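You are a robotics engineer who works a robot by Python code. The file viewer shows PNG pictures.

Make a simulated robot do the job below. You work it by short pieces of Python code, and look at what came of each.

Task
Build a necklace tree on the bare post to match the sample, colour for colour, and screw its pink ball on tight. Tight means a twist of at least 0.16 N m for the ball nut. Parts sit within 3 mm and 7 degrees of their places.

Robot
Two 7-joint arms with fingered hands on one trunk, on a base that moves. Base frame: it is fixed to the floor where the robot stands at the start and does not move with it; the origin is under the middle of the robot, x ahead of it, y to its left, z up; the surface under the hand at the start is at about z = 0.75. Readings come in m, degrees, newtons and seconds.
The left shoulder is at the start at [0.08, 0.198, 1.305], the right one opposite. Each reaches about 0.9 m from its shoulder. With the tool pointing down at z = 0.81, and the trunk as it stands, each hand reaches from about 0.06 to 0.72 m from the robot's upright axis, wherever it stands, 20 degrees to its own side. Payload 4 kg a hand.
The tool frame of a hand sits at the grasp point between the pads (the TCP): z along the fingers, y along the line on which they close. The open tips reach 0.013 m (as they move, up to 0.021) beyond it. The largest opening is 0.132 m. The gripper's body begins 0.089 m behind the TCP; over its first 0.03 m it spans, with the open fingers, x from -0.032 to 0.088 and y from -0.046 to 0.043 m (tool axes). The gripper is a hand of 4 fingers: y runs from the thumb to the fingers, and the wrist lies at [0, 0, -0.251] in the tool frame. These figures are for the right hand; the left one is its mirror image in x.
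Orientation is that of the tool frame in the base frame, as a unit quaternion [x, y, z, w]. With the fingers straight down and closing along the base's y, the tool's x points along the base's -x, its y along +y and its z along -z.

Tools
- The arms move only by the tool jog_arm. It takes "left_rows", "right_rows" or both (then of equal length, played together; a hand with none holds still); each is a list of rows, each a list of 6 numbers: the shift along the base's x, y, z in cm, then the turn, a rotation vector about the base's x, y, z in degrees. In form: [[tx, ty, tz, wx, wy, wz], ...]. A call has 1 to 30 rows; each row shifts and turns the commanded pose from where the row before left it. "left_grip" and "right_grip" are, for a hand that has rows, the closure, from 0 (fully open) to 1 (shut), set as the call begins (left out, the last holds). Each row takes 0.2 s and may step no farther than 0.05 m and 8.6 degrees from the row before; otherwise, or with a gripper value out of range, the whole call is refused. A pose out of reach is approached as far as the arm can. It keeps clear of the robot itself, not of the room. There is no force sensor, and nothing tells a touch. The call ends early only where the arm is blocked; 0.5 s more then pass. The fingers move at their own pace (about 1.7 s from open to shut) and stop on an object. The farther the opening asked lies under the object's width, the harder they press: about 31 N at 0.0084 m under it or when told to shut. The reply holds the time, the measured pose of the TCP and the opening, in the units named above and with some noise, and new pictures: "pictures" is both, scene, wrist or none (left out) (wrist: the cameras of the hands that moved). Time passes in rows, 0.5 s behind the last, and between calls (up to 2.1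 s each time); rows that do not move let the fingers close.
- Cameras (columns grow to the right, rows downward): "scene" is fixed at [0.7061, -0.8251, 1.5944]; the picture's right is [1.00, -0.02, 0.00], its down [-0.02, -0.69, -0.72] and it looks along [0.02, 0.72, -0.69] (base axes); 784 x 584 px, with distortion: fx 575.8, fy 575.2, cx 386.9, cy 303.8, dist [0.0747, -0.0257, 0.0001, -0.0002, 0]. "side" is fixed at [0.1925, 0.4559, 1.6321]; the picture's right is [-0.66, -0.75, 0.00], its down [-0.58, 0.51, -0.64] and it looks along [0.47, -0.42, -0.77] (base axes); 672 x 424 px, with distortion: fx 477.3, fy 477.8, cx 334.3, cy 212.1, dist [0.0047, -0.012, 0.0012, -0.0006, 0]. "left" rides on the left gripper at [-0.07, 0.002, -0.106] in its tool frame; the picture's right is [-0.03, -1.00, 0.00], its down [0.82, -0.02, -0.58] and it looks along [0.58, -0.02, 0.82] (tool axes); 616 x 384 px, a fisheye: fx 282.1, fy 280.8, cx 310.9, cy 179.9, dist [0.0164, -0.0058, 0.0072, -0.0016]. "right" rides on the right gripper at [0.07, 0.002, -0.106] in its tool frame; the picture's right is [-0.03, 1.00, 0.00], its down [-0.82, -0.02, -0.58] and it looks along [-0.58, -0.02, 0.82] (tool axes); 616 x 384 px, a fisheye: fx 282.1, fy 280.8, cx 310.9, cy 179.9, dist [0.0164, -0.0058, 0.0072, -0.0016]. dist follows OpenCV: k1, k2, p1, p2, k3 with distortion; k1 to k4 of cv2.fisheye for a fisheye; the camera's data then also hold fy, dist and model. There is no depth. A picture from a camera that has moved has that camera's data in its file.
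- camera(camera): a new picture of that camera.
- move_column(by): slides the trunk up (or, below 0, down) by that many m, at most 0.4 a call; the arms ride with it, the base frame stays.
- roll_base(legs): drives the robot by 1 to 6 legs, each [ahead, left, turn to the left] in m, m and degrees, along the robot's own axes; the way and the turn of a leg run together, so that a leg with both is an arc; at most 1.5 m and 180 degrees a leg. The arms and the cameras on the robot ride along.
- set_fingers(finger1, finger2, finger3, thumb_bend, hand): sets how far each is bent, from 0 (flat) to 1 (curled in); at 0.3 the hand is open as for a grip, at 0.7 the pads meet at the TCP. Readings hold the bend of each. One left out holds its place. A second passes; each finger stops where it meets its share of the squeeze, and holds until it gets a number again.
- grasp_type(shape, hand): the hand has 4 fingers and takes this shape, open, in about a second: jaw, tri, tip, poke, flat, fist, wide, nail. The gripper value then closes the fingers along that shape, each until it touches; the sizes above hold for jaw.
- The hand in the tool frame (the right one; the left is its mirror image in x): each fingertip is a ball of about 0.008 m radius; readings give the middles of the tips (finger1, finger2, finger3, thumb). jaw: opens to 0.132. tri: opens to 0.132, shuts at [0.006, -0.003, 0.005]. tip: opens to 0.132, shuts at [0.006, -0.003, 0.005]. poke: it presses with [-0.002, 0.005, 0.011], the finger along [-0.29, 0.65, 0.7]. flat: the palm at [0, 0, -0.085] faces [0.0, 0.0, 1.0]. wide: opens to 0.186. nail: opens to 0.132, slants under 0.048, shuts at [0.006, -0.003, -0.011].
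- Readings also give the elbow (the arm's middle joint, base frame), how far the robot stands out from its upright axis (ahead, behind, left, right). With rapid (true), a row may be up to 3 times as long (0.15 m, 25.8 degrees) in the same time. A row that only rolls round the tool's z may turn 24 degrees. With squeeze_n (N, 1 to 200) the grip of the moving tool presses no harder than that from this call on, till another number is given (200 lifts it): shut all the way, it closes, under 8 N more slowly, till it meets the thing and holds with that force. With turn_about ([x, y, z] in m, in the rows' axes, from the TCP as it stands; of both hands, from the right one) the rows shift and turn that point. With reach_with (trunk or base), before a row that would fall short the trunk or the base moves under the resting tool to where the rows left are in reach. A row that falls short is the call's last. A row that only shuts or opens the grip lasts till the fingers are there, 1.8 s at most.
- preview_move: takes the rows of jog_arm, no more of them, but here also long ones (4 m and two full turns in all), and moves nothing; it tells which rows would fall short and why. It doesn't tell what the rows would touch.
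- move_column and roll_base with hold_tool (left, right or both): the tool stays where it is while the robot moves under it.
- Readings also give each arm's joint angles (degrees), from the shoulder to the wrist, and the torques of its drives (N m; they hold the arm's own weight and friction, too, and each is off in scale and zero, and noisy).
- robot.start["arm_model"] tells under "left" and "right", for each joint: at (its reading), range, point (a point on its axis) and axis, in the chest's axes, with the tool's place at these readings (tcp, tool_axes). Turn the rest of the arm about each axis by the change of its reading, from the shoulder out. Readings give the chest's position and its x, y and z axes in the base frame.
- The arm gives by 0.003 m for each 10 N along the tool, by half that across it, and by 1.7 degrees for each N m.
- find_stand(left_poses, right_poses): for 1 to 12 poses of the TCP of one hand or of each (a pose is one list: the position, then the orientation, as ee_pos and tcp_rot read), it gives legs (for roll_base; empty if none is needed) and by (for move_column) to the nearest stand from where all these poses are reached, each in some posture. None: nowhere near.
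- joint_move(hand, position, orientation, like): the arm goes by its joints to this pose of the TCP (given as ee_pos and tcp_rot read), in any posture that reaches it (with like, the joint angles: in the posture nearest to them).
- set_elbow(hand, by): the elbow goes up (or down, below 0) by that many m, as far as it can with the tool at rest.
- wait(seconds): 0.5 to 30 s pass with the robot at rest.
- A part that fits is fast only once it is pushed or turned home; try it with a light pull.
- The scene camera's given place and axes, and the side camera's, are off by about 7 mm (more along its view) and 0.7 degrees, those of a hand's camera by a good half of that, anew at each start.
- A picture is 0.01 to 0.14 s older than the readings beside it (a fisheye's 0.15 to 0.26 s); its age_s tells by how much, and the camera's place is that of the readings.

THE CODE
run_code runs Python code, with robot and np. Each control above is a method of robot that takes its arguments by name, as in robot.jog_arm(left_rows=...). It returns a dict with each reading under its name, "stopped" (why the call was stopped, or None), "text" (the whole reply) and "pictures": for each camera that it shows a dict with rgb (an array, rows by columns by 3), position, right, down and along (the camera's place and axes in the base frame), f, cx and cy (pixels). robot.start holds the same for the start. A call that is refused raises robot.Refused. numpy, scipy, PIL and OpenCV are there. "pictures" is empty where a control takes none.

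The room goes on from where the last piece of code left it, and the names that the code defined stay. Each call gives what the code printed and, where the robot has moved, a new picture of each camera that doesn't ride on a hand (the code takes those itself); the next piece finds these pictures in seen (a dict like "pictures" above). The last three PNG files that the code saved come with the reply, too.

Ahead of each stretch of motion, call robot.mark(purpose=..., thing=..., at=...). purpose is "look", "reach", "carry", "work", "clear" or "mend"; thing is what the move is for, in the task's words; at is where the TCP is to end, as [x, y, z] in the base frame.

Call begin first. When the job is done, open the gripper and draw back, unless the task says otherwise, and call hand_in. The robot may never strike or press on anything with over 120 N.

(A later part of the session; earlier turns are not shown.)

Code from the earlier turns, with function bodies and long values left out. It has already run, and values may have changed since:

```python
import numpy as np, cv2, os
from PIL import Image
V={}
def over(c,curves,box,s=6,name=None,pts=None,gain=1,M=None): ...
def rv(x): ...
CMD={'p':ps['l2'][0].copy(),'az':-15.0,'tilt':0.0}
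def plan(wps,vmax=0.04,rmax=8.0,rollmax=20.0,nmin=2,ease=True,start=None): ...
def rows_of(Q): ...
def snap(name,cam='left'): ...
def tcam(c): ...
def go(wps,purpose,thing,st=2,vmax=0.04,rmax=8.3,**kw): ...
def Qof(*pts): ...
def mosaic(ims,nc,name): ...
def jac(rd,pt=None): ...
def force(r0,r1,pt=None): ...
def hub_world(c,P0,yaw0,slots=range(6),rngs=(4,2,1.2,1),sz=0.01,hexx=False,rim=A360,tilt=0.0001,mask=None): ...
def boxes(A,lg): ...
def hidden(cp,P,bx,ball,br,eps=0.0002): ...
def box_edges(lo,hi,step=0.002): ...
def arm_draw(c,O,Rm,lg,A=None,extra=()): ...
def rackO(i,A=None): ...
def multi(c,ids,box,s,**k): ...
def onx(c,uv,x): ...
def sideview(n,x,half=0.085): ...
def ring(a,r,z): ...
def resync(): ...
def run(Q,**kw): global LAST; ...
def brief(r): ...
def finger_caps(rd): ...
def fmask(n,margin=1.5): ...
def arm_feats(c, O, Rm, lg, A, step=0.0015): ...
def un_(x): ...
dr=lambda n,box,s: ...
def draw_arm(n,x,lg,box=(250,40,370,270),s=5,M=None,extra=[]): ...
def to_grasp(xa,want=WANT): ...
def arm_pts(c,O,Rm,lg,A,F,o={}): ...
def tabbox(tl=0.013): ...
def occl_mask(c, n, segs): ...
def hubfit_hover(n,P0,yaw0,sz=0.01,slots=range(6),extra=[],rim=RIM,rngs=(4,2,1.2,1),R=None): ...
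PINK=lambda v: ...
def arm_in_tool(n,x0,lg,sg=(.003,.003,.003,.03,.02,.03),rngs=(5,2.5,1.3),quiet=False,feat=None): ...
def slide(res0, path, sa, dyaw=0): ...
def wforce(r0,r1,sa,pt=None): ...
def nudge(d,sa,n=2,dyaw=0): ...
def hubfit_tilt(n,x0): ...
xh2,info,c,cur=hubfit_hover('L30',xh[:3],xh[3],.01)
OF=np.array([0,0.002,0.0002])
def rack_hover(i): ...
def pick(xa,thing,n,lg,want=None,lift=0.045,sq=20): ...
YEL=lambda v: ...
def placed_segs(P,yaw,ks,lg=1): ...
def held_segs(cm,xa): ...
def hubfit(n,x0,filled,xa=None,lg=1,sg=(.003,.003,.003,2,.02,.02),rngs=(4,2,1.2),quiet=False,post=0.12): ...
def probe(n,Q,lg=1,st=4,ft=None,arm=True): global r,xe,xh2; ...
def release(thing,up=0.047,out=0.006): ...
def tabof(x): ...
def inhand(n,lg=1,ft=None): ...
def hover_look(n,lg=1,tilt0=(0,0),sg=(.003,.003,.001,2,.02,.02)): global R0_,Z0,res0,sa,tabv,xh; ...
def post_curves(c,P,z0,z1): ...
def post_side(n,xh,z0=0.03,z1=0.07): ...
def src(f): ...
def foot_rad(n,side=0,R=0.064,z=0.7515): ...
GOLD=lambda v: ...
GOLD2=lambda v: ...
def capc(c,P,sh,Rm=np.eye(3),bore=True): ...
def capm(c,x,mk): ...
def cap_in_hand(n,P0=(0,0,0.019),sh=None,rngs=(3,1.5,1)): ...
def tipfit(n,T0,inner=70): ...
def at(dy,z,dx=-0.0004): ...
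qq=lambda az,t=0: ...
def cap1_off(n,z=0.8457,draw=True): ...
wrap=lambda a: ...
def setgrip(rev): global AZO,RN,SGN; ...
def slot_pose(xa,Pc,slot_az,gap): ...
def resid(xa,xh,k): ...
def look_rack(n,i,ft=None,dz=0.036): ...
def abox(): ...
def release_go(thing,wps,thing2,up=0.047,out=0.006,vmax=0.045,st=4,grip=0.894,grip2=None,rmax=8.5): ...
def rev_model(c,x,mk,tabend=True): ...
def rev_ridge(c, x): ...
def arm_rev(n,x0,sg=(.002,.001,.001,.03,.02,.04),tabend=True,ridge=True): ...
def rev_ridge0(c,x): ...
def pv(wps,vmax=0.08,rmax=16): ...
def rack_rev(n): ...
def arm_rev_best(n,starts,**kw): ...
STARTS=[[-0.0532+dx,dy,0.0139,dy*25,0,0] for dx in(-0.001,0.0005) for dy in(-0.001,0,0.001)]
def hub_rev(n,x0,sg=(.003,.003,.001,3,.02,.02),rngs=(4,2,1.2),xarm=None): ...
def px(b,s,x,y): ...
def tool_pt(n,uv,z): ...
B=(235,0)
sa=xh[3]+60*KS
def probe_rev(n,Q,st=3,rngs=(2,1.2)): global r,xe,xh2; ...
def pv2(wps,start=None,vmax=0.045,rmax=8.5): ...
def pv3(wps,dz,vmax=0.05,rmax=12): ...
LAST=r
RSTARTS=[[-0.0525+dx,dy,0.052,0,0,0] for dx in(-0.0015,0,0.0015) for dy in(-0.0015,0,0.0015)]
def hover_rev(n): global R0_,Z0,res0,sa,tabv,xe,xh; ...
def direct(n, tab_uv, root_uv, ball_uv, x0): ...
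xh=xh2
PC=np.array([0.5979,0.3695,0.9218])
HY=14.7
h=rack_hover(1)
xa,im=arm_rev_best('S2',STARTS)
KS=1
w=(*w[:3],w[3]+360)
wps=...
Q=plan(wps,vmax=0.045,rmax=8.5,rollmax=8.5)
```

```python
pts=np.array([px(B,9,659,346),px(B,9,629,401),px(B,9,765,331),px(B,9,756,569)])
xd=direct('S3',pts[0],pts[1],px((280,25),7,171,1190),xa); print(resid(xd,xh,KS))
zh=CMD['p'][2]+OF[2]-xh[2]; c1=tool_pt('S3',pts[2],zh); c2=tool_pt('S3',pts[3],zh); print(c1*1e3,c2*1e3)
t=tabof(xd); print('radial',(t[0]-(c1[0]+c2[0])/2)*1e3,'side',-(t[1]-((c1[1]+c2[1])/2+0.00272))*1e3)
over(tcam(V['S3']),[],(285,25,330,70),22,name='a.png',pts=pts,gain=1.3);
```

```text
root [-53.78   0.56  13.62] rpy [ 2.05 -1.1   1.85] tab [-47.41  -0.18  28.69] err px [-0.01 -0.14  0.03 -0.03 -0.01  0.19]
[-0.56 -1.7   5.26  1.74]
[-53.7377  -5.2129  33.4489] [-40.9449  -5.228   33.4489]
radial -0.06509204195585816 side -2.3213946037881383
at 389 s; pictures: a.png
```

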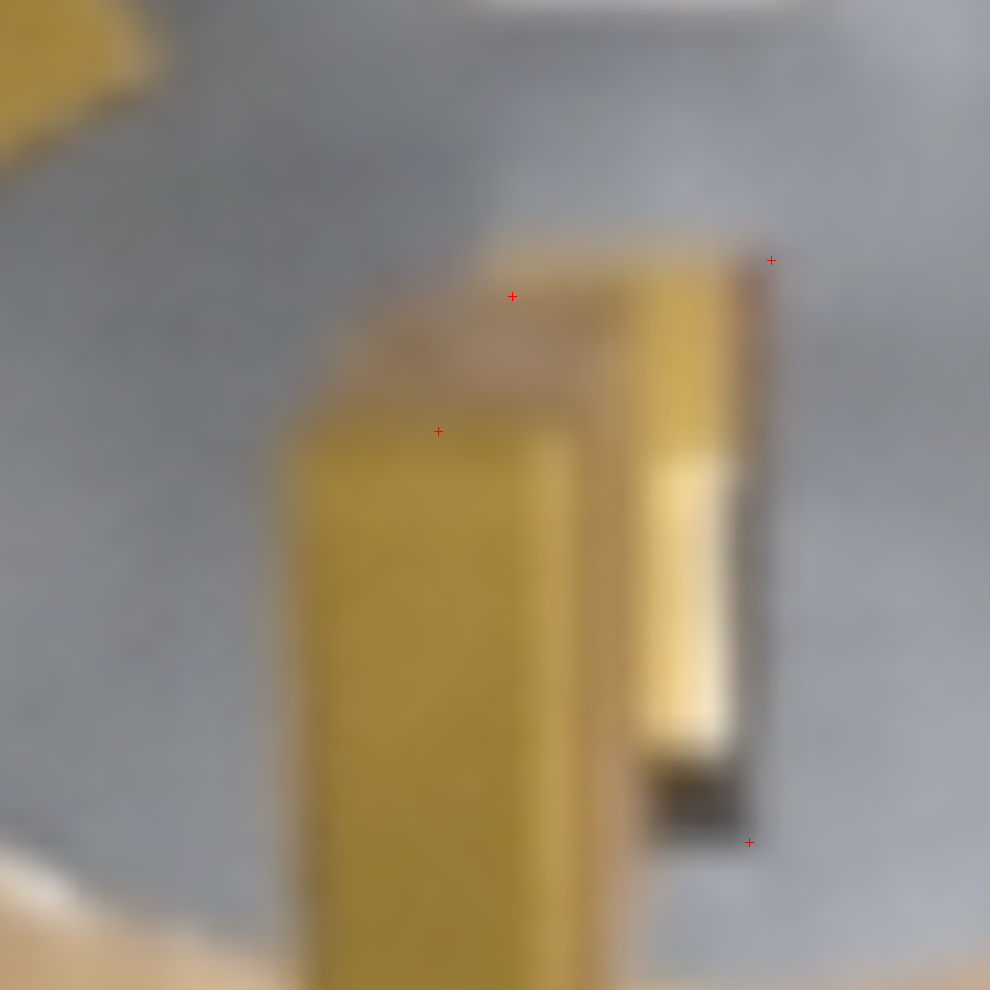

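```python
xa=xd; res0=np.array([-0.2,-2.1,5.3,0])
robot.mark(purpose='carry',thing='gold short arm',at=(CMD['p']+[0,0,-0.02]).round(4).tolist())
probe_rev('S4',slide(res0,[(0,-0.9,4.6),(0,0,3.2),(0,0,1.2),(0,0,-1.0),(0,0,-3.3)],sa,dyaw=-1.2))
```

```text
t 391.0  cmd [0.6159 0.4316 0.9464] az 253.1 err [0.2 3.8 0.4] [-0.18 -0.14  0.08] w 0.0018 q [81, 37, 19, 39, 141, 118, 57]
force [ 0.8 -0.6 -1. ]
S4 root [-52.97   0.17  14.34] rpy [3.92 0.04 2.31] tab [-46.91  -1.11  29.51] mad 0.19 n 78 ridge 47.39
hub [597.47 369.58 922.19] yaw 15.07 tilt [-1.5   1.59] mad 0.09 n 85 sd [0.06 0.08 0.11 0.26 0.57 0.5 ]
res [ 0.63  1.39 -4.46  0.33]
at 391 s; pictures: scene, side, a.png
```

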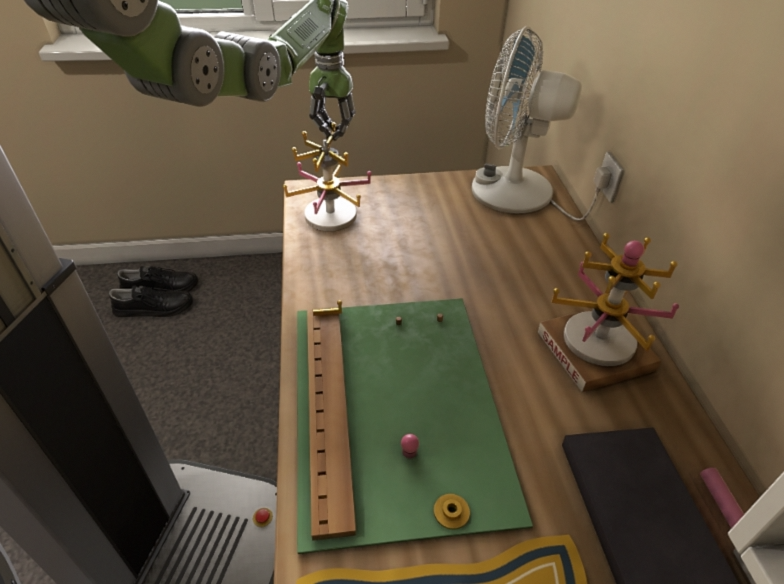

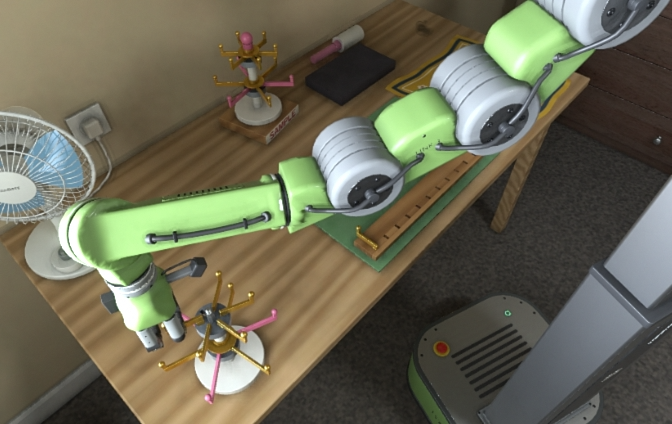

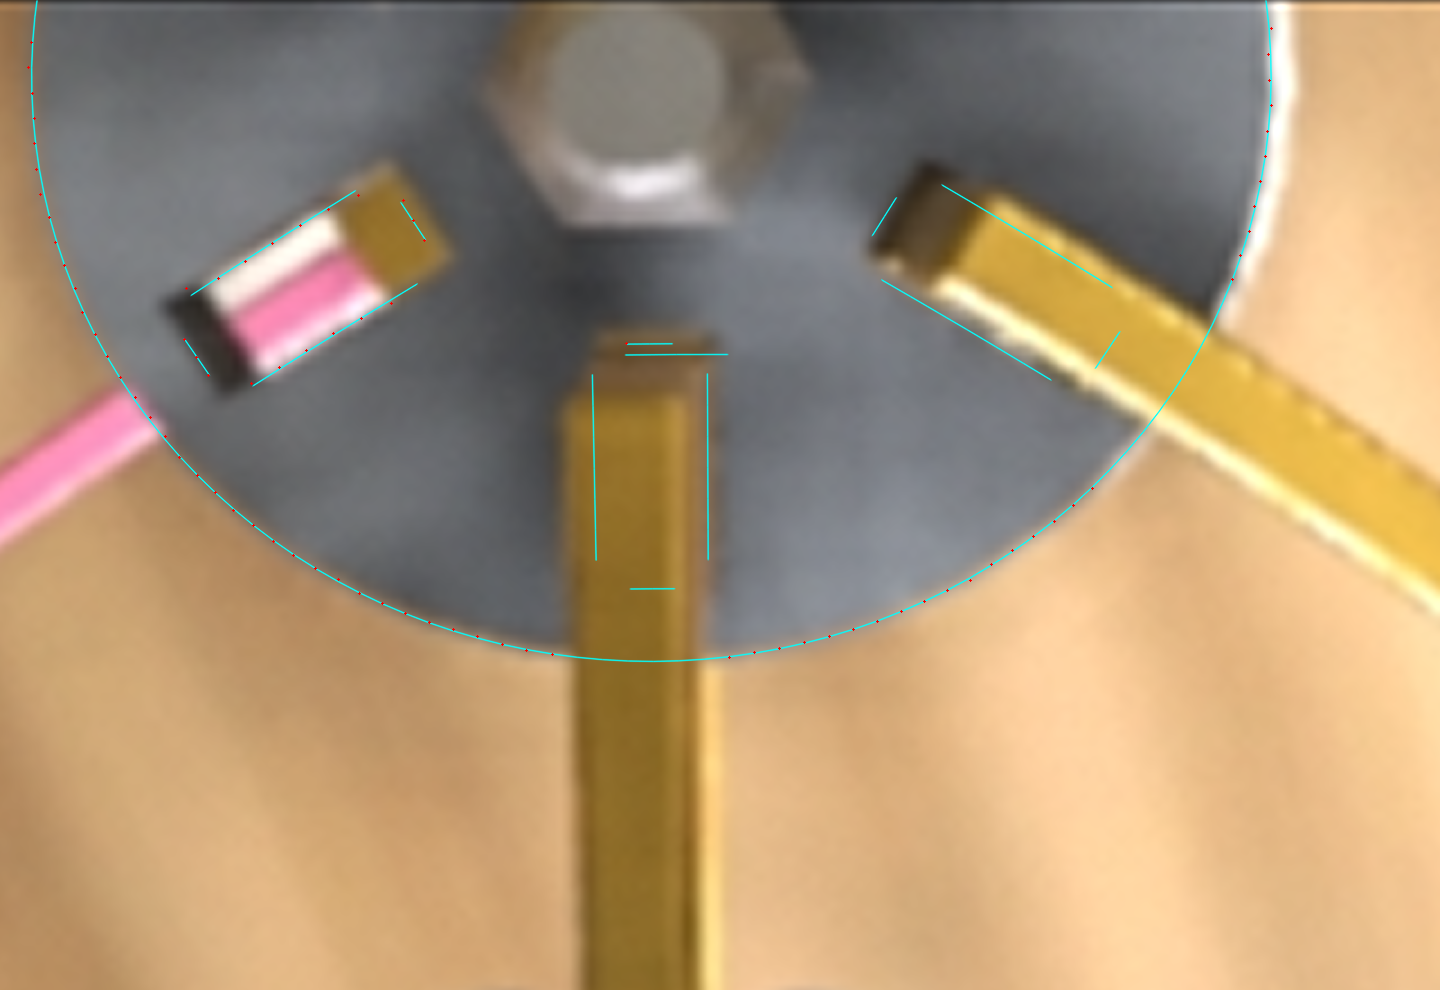

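```python
xh=xh2
probe_rev('S5',slide(np.zeros(3),[(-0.2,0,-1.5),(-0.3,0.1,-4.5),(-0.3,0.2,-7.5),(-0.3,0.2,-10.0)],sa),st=2)
```

```text
t 392.3  cmd [0.6156 0.4313 0.9364] az 253.1 err [2.5 3.2 0.4] [-0.18 -0.14  0.08] w 0.0018 q [81, 38, 18, 39, 142, 116, 58]
force [ 3.  -0.4  0.3]
S5 root [-52.81  -0.04  14.3 ] rpy [3.38 0.45 1.63] tab [-46.84  -1.11  29.52] mad 0.24 n 76 ridge 48.03
hub [596.97 369.83 921.91] yaw 14.94 tilt [-1.63  1.67] mad 0.10 n 87 sd [0.06 0.1  0.09 0.29 0.63 0.48]
res [  0.29   1.08 -14.15  -0.22]
at 392 s; pictures: scene, side, a.png
```

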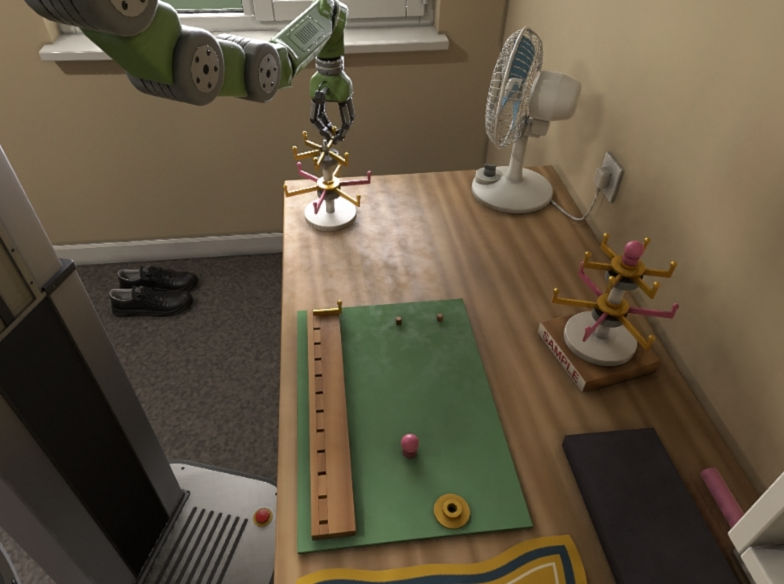

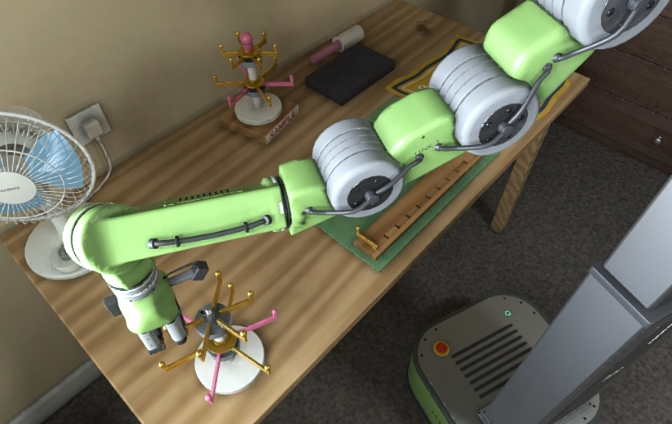

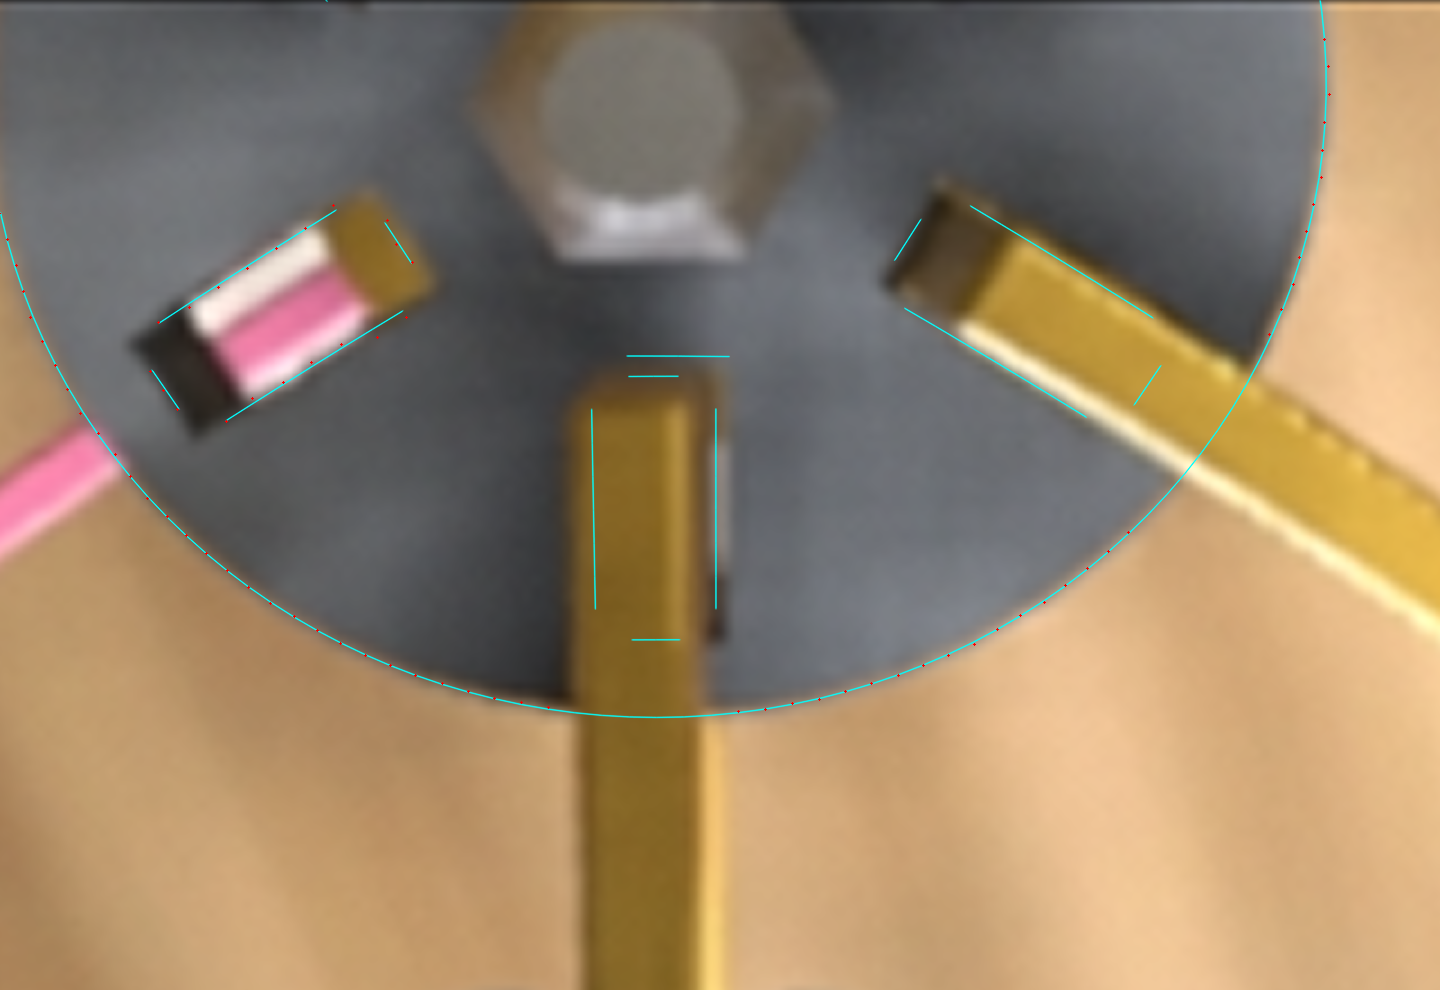

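```python
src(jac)
AM=robot.start['arm_model']['left']
def fk(q):
    Rm=np.eye(3); t=np.zeros(3); P=[];A=[]
    for a0,p0,ax,qi in zip(AM['at'],AM['point'],AM['axis'],q):
        p=Rm@p0+t; a=Rm@np.array(ax)/np.linalg.norm(ax); P.append(p); A.append(a); Ri=rv(a*np.radians(qi-a0)); Rm=Ri@Rm; t=Ri@(t-p)+p
    return Rm@AM['tcp']+t,Rm@np.array(AM['tool_axes']).T,np.array(P),np.array(A)
def emu(q,Q,rd):
    Rch=np.array(rd['chest axes']).T; q=np.array(q,float); out=[]
    for a,b in zip(Q[:-1],Q[1:]):
        for k in range(4):
            tp,Rt,P,A=fk(q); J=np.vstack([np.cross(A,tp-P).T,A.T]); d=np.r_[Rch.T@(b[:3]-a[:3])/4,0,0,np.radians(b[3]-a[3])/4]
            q=q+np.degrees(np.linalg.pinv(J)@d)
        out.append(q.copy())
    return np.array(out)
h1=rack_hover(1); st=dict(p=np.array([0.5496,0.415,0.9868]),az=315.1,tilt=0.)
Qt=plan([(0.555,0.31,0.992,295),(0.64,0.14,0.925,240),(0.665,h1[1]+0.055,0.858,197),(h1[0]+0.004,h1[1]+0.004,h1[2]+0.010,184.8),(*h1,184.8)],vmax=0.045,rmax=8.5,rollmax=8.5,start=st)
print(emu([87,25,29,54,128,138,101],Qt,LAST)[-1].round(0),'was [26,-35,39,89,143,114,46]')
h=rack_hover(0); g=CMD['p']
wps0=[(0.665,0.33,0.992,240),(0.675,0.17,0.925,210),(0.658,h[1]+0.05,0.855,190),(h[0]+0.004,h[1]+0.004,h[2]+0.010,184.8),(*h,184.8)]
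Qt=np.vstack([Qof(tuple(g+[0,0,0.05])),plan(wps0,vmax=0.045,rmax=8.5,rollmax=8.5,start=dict(CMD,p=g+[0,0,0.05]))[1:]])
print(emu(LAST['left_joint angles'],Qt,LAST)[::3].round(0),emu(LAST['left_joint angles'],Qt,LAST)[-1].round(0))
Qx=np.vstack([Qt,[[h[0]-0.02,h[1]-0.007,0.84,184.8,0]]]); print(robot.preview_move(left_rows=rows_of(Qx))['text'][:200])
```

```text
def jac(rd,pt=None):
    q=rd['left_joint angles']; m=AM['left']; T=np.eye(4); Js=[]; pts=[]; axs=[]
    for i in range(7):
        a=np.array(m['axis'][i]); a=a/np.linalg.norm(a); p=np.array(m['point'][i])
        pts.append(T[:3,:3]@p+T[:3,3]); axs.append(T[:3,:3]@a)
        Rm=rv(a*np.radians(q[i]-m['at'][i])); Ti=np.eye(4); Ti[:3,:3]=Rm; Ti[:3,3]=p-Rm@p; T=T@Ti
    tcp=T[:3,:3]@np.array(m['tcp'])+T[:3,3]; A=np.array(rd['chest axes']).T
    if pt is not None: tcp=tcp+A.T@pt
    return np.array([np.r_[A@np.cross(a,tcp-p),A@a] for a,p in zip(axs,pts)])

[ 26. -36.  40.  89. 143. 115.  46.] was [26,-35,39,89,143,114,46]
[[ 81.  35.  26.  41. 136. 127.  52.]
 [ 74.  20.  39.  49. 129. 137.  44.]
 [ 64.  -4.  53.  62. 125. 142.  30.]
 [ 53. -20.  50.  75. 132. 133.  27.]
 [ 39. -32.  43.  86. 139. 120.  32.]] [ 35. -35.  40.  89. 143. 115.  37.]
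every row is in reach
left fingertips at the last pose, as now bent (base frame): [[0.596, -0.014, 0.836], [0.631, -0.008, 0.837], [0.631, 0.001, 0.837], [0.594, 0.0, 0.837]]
at 392 s; pictures: scene, side
```

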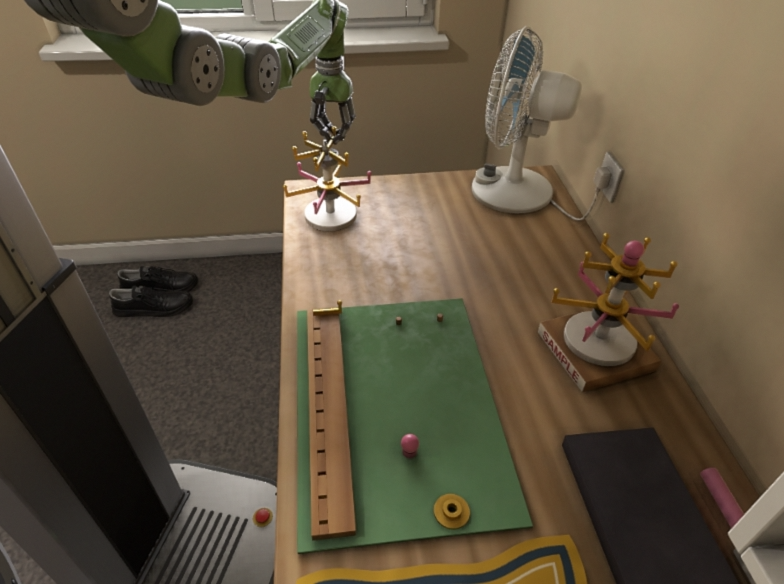

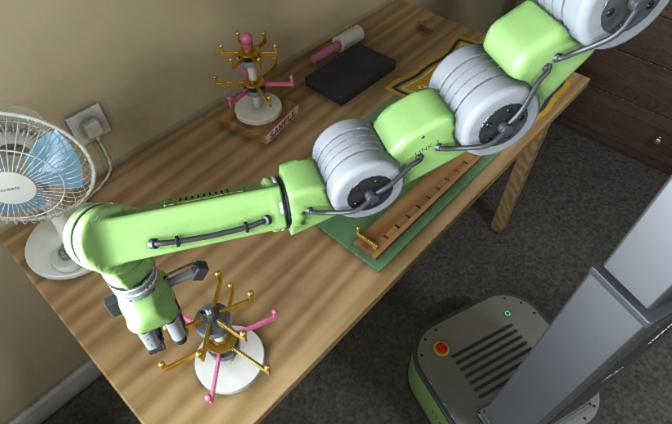

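```python
AML=robot.start['arm_model']['left']; AM=robot.start['arm_model']
def fk(q):
    Rm=np.eye(3); t=np.zeros(3); P=[];A=[]
    for a0,p0,ax,qi in zip(AML['at'],AML['point'],AML['axis'],q):
        p=Rm@p0+t; a=Rm@np.array(ax)/np.linalg.norm(ax); P.append(p); A.append(a); Ri=rv(a*np.radians(qi-a0)); Rm=Ri@Rm; t=Ri@(t-p)+p
    return Rm@AML['tcp']+t,Rm@np.array(AML['tool_axes']).T,np.array(P),np.array(A)
PC=np.array([0.5974,0.3697,0.9218]); HY=15.3
r=release_go('gold short arm',wps0,'gold short arm',out=0.002,up=0.05)
FILLED=[1,2,3,4,5]
over(V['rel'],[],(200,0,420,220),4,name='b.png')
snap('T1'); xa,im=arm_rev_best('T1',RSTARTS,sg=(.002,.002,.0015,.01,.005,.015),tabend=False); Image.fromarray(im).save('a.png')
```

```text
t 395.1  cmd [0.6162 0.4332 0.9864] az 253.1 err [-0.   3.8  1.7] [-0.02 -0.16  0.08] w 0.0139 q [81, 36, 25, 40, 136, 126, 52]
18 rows t 399.4  cmd [ 0.6329 -0.0017  0.8259] az 184.8 err [0.1 2.4 2.2] [-0.25  0.45 -0.1 ] w 0.0139 q [34, -35, 41, 87, 142, 114, 38]
T1 root [-52.02  -0.69  53.66] rpy [-0.48  0.01  0.01] tab [-45.92  -0.56  68.86] mad 0.19 n 102 ridge 37.98
at 399 s; pictures: scene, side, b.png, a.png
```

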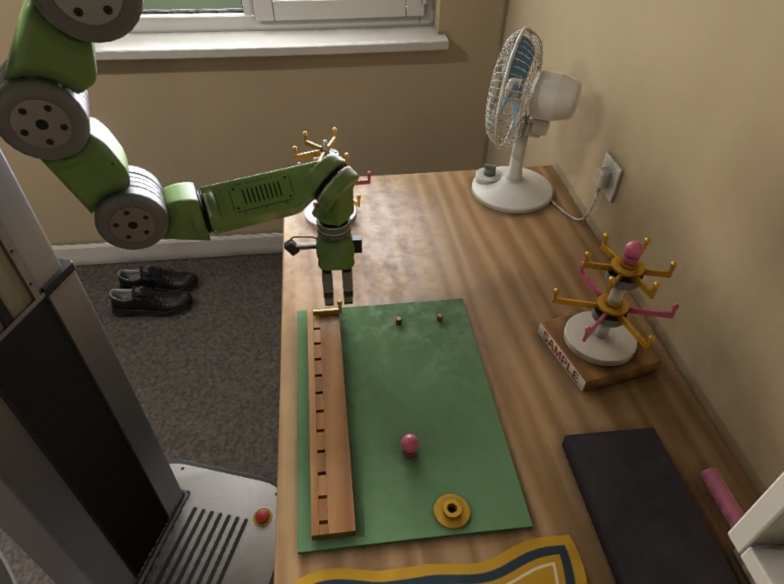

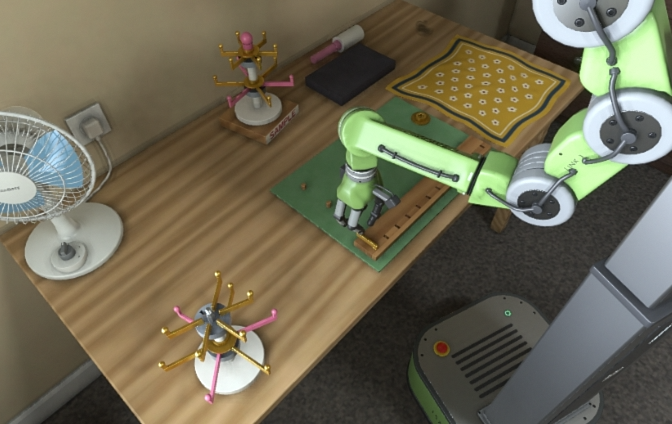

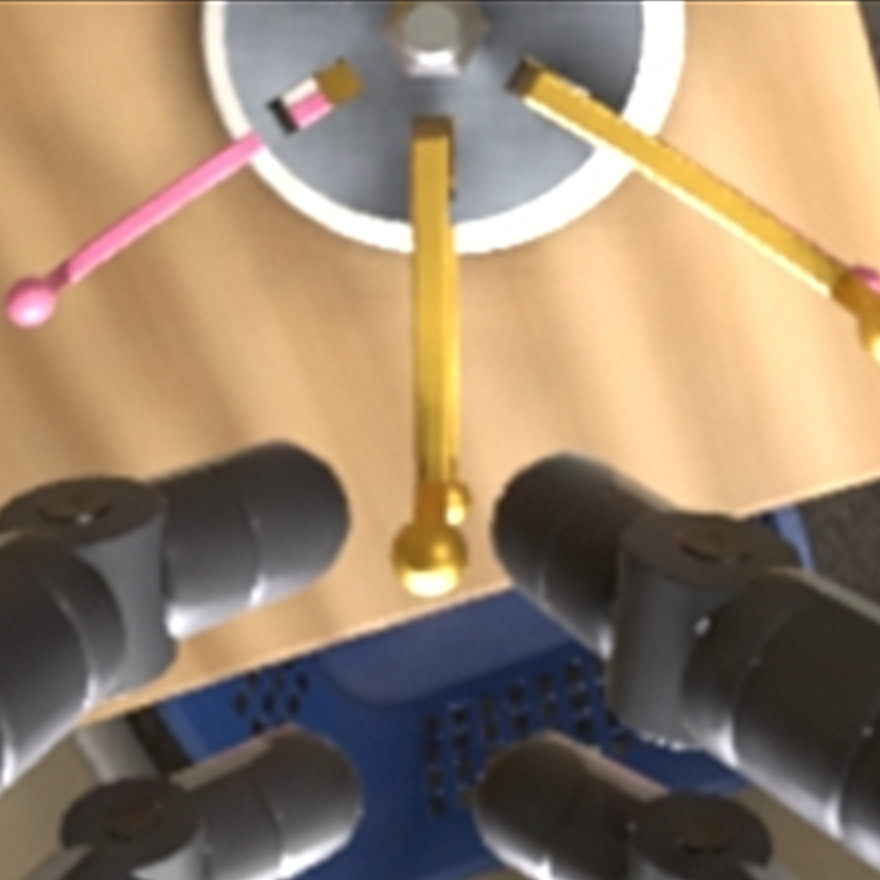

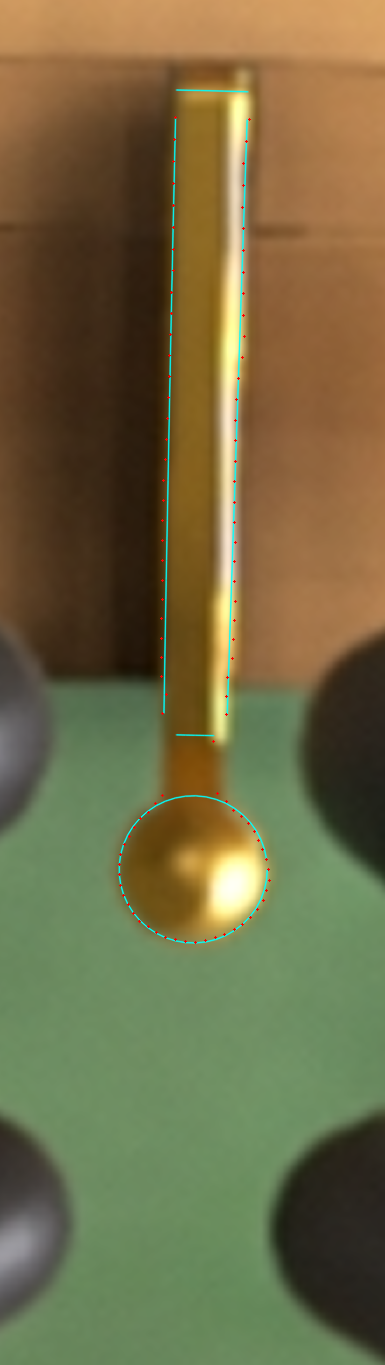

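```python
xa=np.array([-0.0526,-0.0004,0.0517,0,0,0])
p=pick(xa,'gold short arm','T2',0,want=np.array([-0.053,0.0001,0.0136]),sq=30)
xa,im=arm_rev_best('T2',STARTS); Image.fromarray(im).save('a.png')
KS=0
xs=xa+[0,0.0006,0,0,0,0.015]   # the pinch has let each arm turn this much on the way
w=slot_pose(xs,PC,HY,0.005); w=(*w[:3],w[3]+360); print(w)
wps=[(0.66,0.05,0.86,186),(0.695,0.19,0.935,190),(0.705,0.32,0.992,w[3]),(*ring(12,0.08,0.988),w[3]),(*ring(15.3,0.069,0.971),w[3]),w]
Q=plan(wps,vmax=0.04,rmax=8.5,rollmax=8.5); print(len(Q),robot.preview_move(left_rows=rows_of(Q))['text'][:200])
```

```text
8 rows t 401.1  cmd [ 0.6333 -0.0012  0.7878] az 184.8 err [1.1 2.5 0.7] [-0.13  0.45  0.01] w 0.0139 q [34, -31, 35, 82, 147, 106, 42]
t 402.4  cmd [ 0.6333 -0.0012  0.7878] az 184.8 err [0.7 2.6 0.5] [-0.13  0.45  0.01] w 0.0 q [34, -31, 35, 83, 147, 106, 42]
8 rows t 404.2  cmd [ 0.6333 -0.0012  0.8328] az 184.8 err [0.5 1.9 1.2] [-0.13  0.34 -0.1 ] w 0.0 q [34, -35, 41, 87, 142, 116, 37]
[[-0.0177, 0.0078, 0.0046], [0.0185, 0.0053, 0.0034], [0.0174, -0.0042, 0.0032], [-0.0175, -0.0069, 0.0039]]
T2 root [-53.85   0.47  13.11] rpy [ 1.03 -0.37  0.21] tab [-47.65   0.17  28.27] mad 0.10 n 85 ridge 45.13
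(np.float64(0.6618475257336474), np.float64(0.38511425006107675), np.float64(0.9548698165816221), np.float64(194.22980832319524))
16 every row is in reach
left fingertips at the last pose, as now bent (base frame): [[0.647, 0.376, 0.951], [0.681, 0.388, 0.952], [0.678, 0.397, 0.952], [0.643, 0.39, 0.952]]
at 404 s; pictures: scene, side, a.png
```

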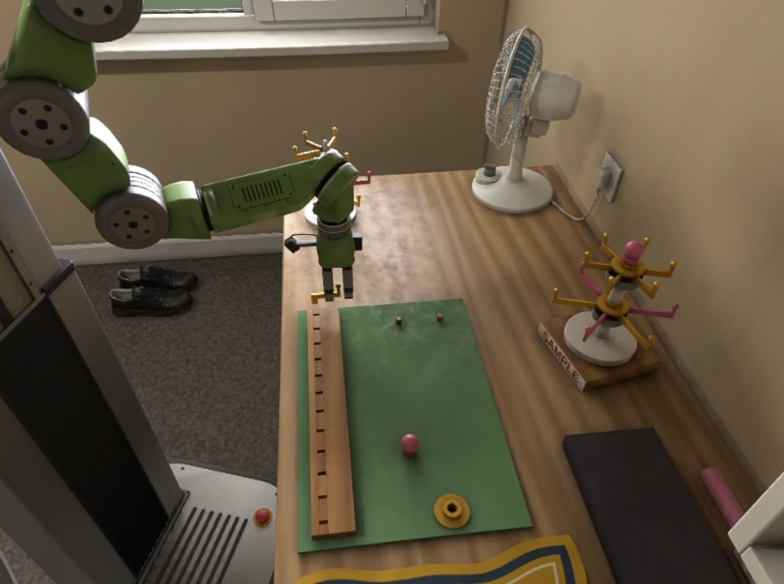

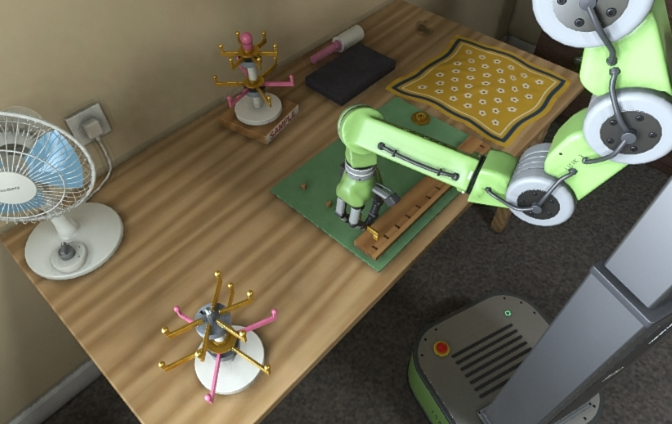

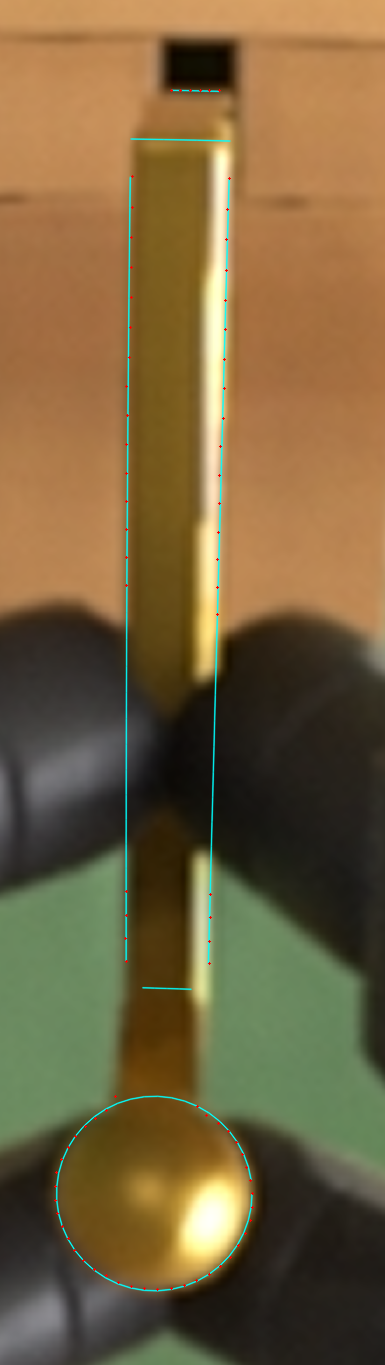

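```python
r=go(wps,'carry','gold short arm',st=4,vmax=0.04,rmax=8.5)
hover_rev('T3')
over(tcam(V['T3']),[],(285,25,330,70),22,name='c.png',gain=1.3);
```

```text
19 rows t 408.7  cmd [0.6618 0.3851 0.9549] az 194.2 err [0.5 3.5 2.1] [-0.13  0.1  -0.09] w 0.0 q [75, 28, 33, 37, 138, 122, 3]
T3 root [-54.33   0.22  11.72] rpy [ 1.29  1.79 -0.13] tab [-48.71  -0.11  27.1 ] mad 0.15 n 79 ridge 45.51
hub [597.57 369.51 921.28] yaw 14.67 tilt [-0.02 -0.17] mad 0.09 n 56 sd [0.09 0.09 0.12 0.49 0.75 0.75]
res [-0.11  0.95  5.46 -0.23] [-1.16  1.24  6.64 -0.57]
at 409 s; pictures: scene, side, b.png, a.png, c.png
```

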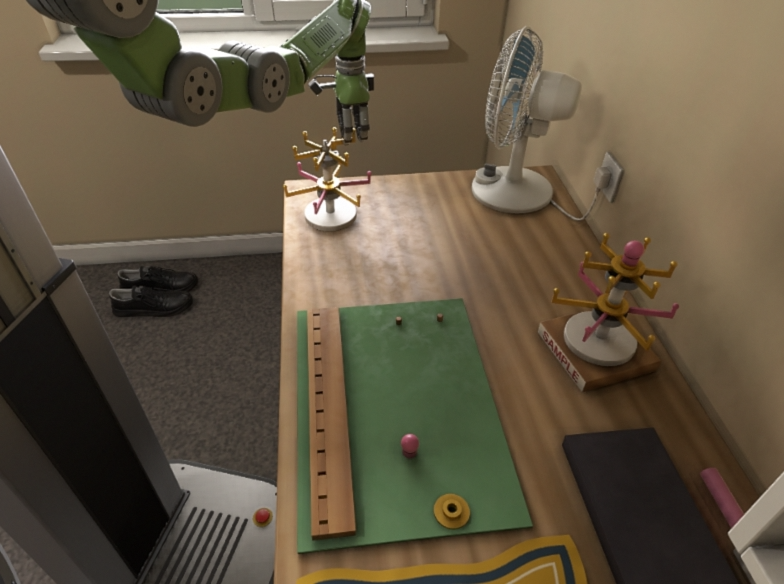

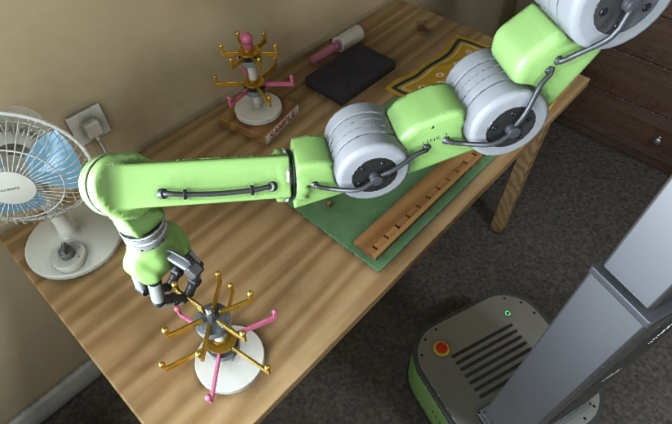

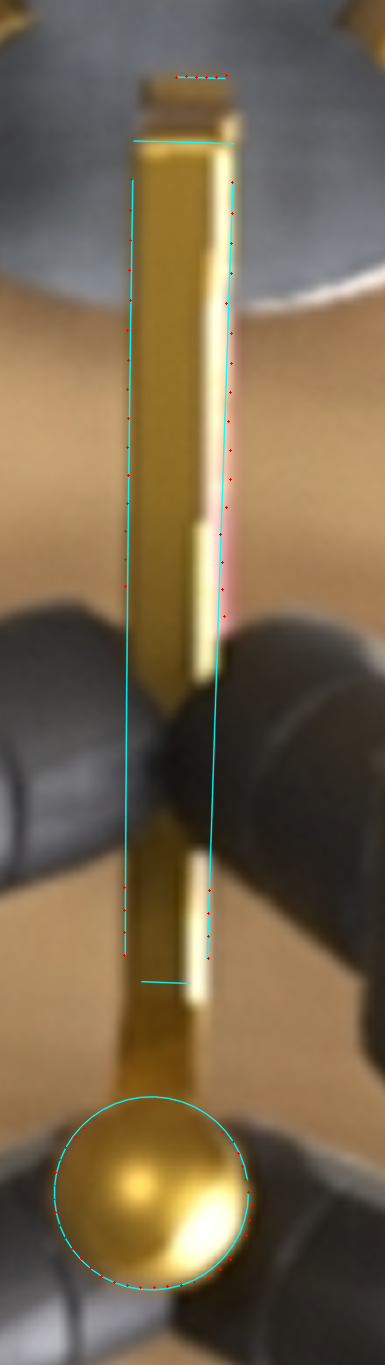

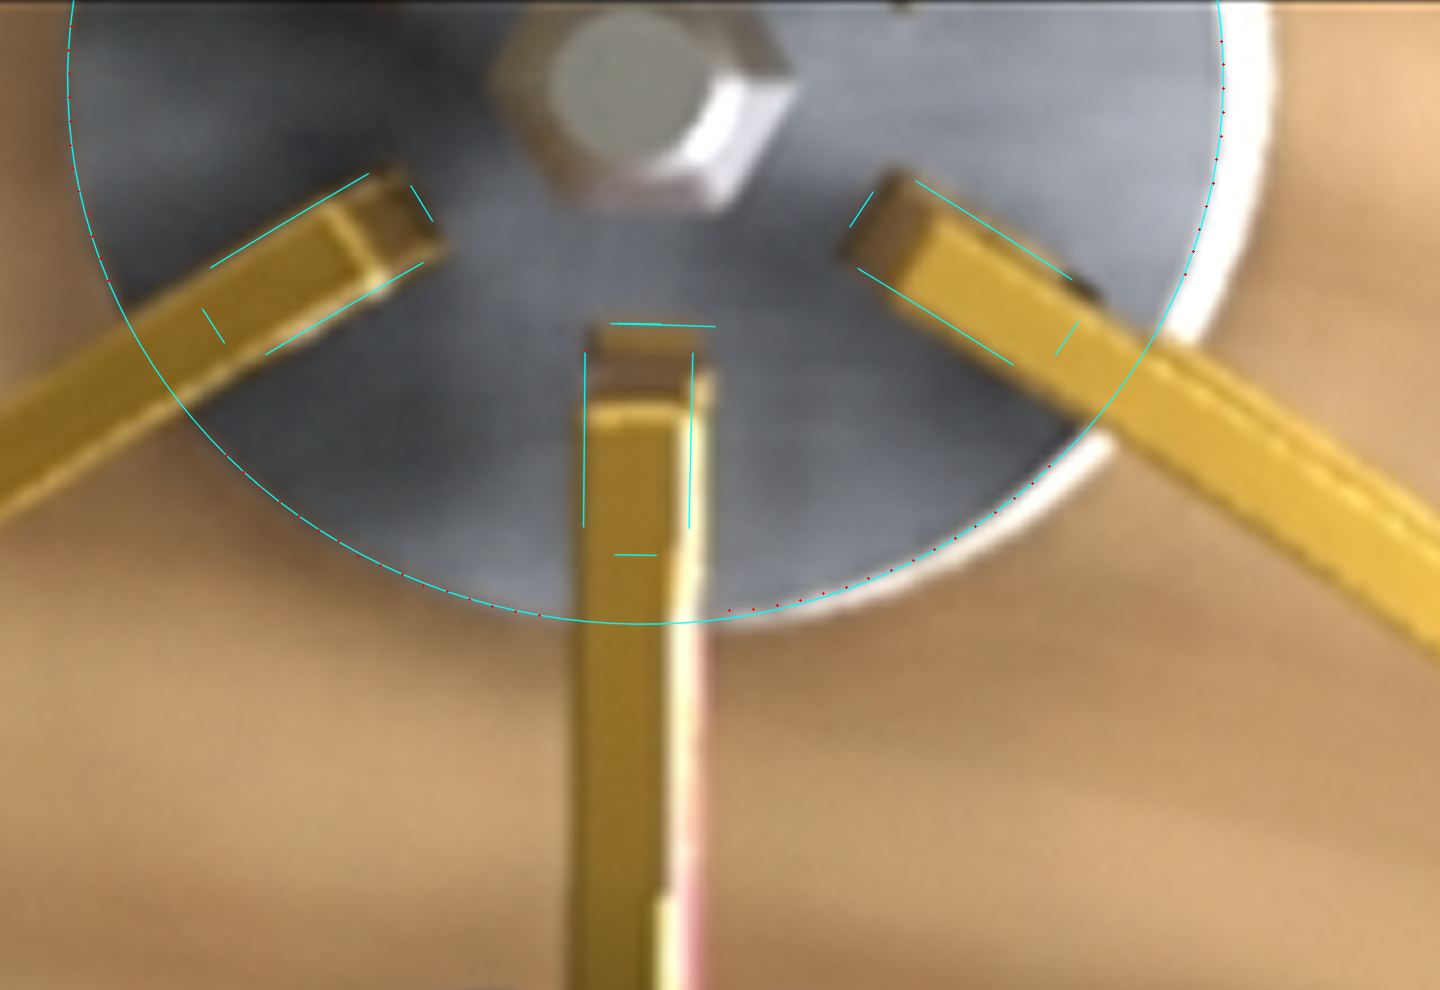

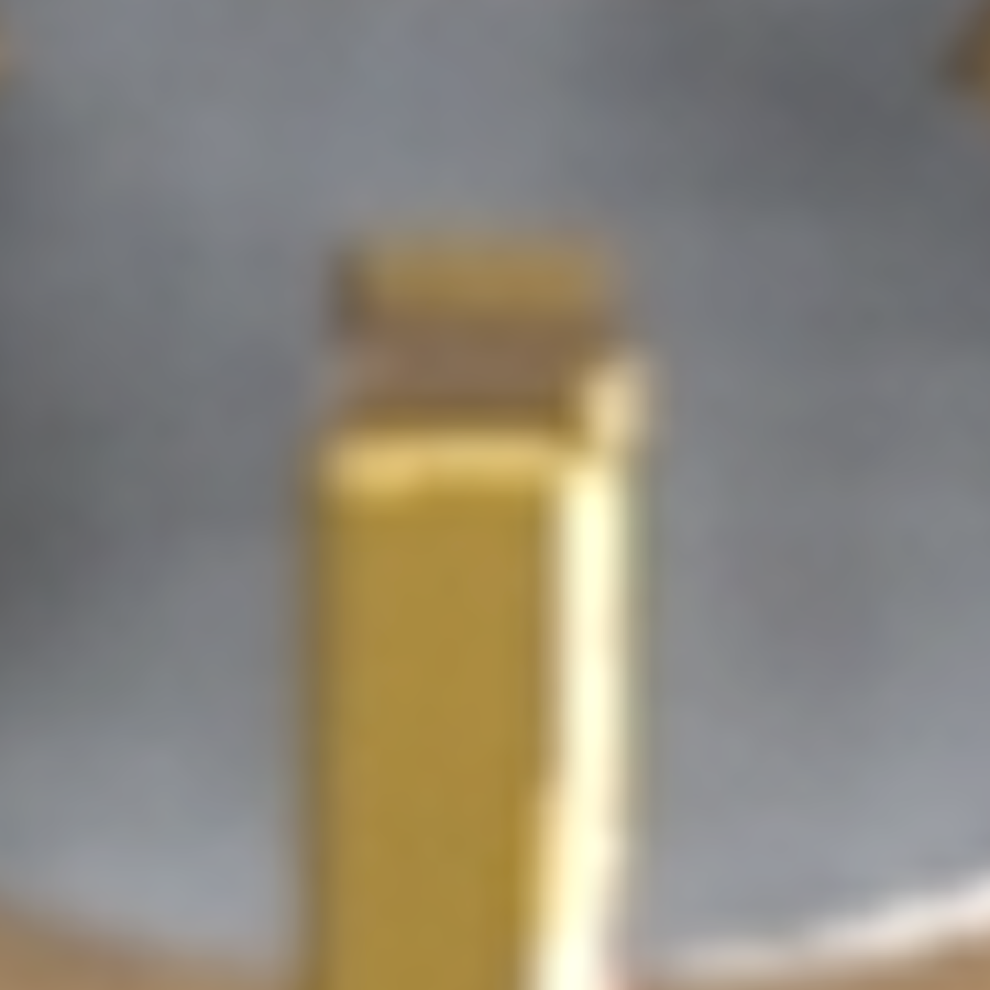

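```python
res0=np.array([0.0,0.6,5.6,0])
robot.mark(purpose='carry',thing='gold short arm',at=(CMD['p']+[0,0,-0.02]).round(4).tolist())
probe_rev('T4',slide(res0,[(0,0.1,3.6),(0,0,1.2),(0,0,-1.3),(0,0,-3.8)],sa))
```

```text
t 410.6  cmd [0.662  0.3845 0.9455] az 194.2 err [-0.2  3.5  0.1] [-0.13  0.1  -0.09] w 0.0 q [75, 27, 32, 38, 139, 120, 4]
force [-0.  -0.1 -0.1]
T4 root [-53.74   0.38  13.13] rpy [ 1.08 -0.24 -0.06] tab [-47.58   0.1   28.3 ] mad 0.16 n 71 ridge 45.5
hub [598.17 370.47 921.39] yaw 14.67 tilt [ 0.14 -0.03] mad 0.15 n 56 sd [0.1  0.09 0.12 2.   0.76 0.76]
res [-0.86 -0.36 -4.04 -0.5 ]
at 411 s; pictures: scene, side, a.png
```

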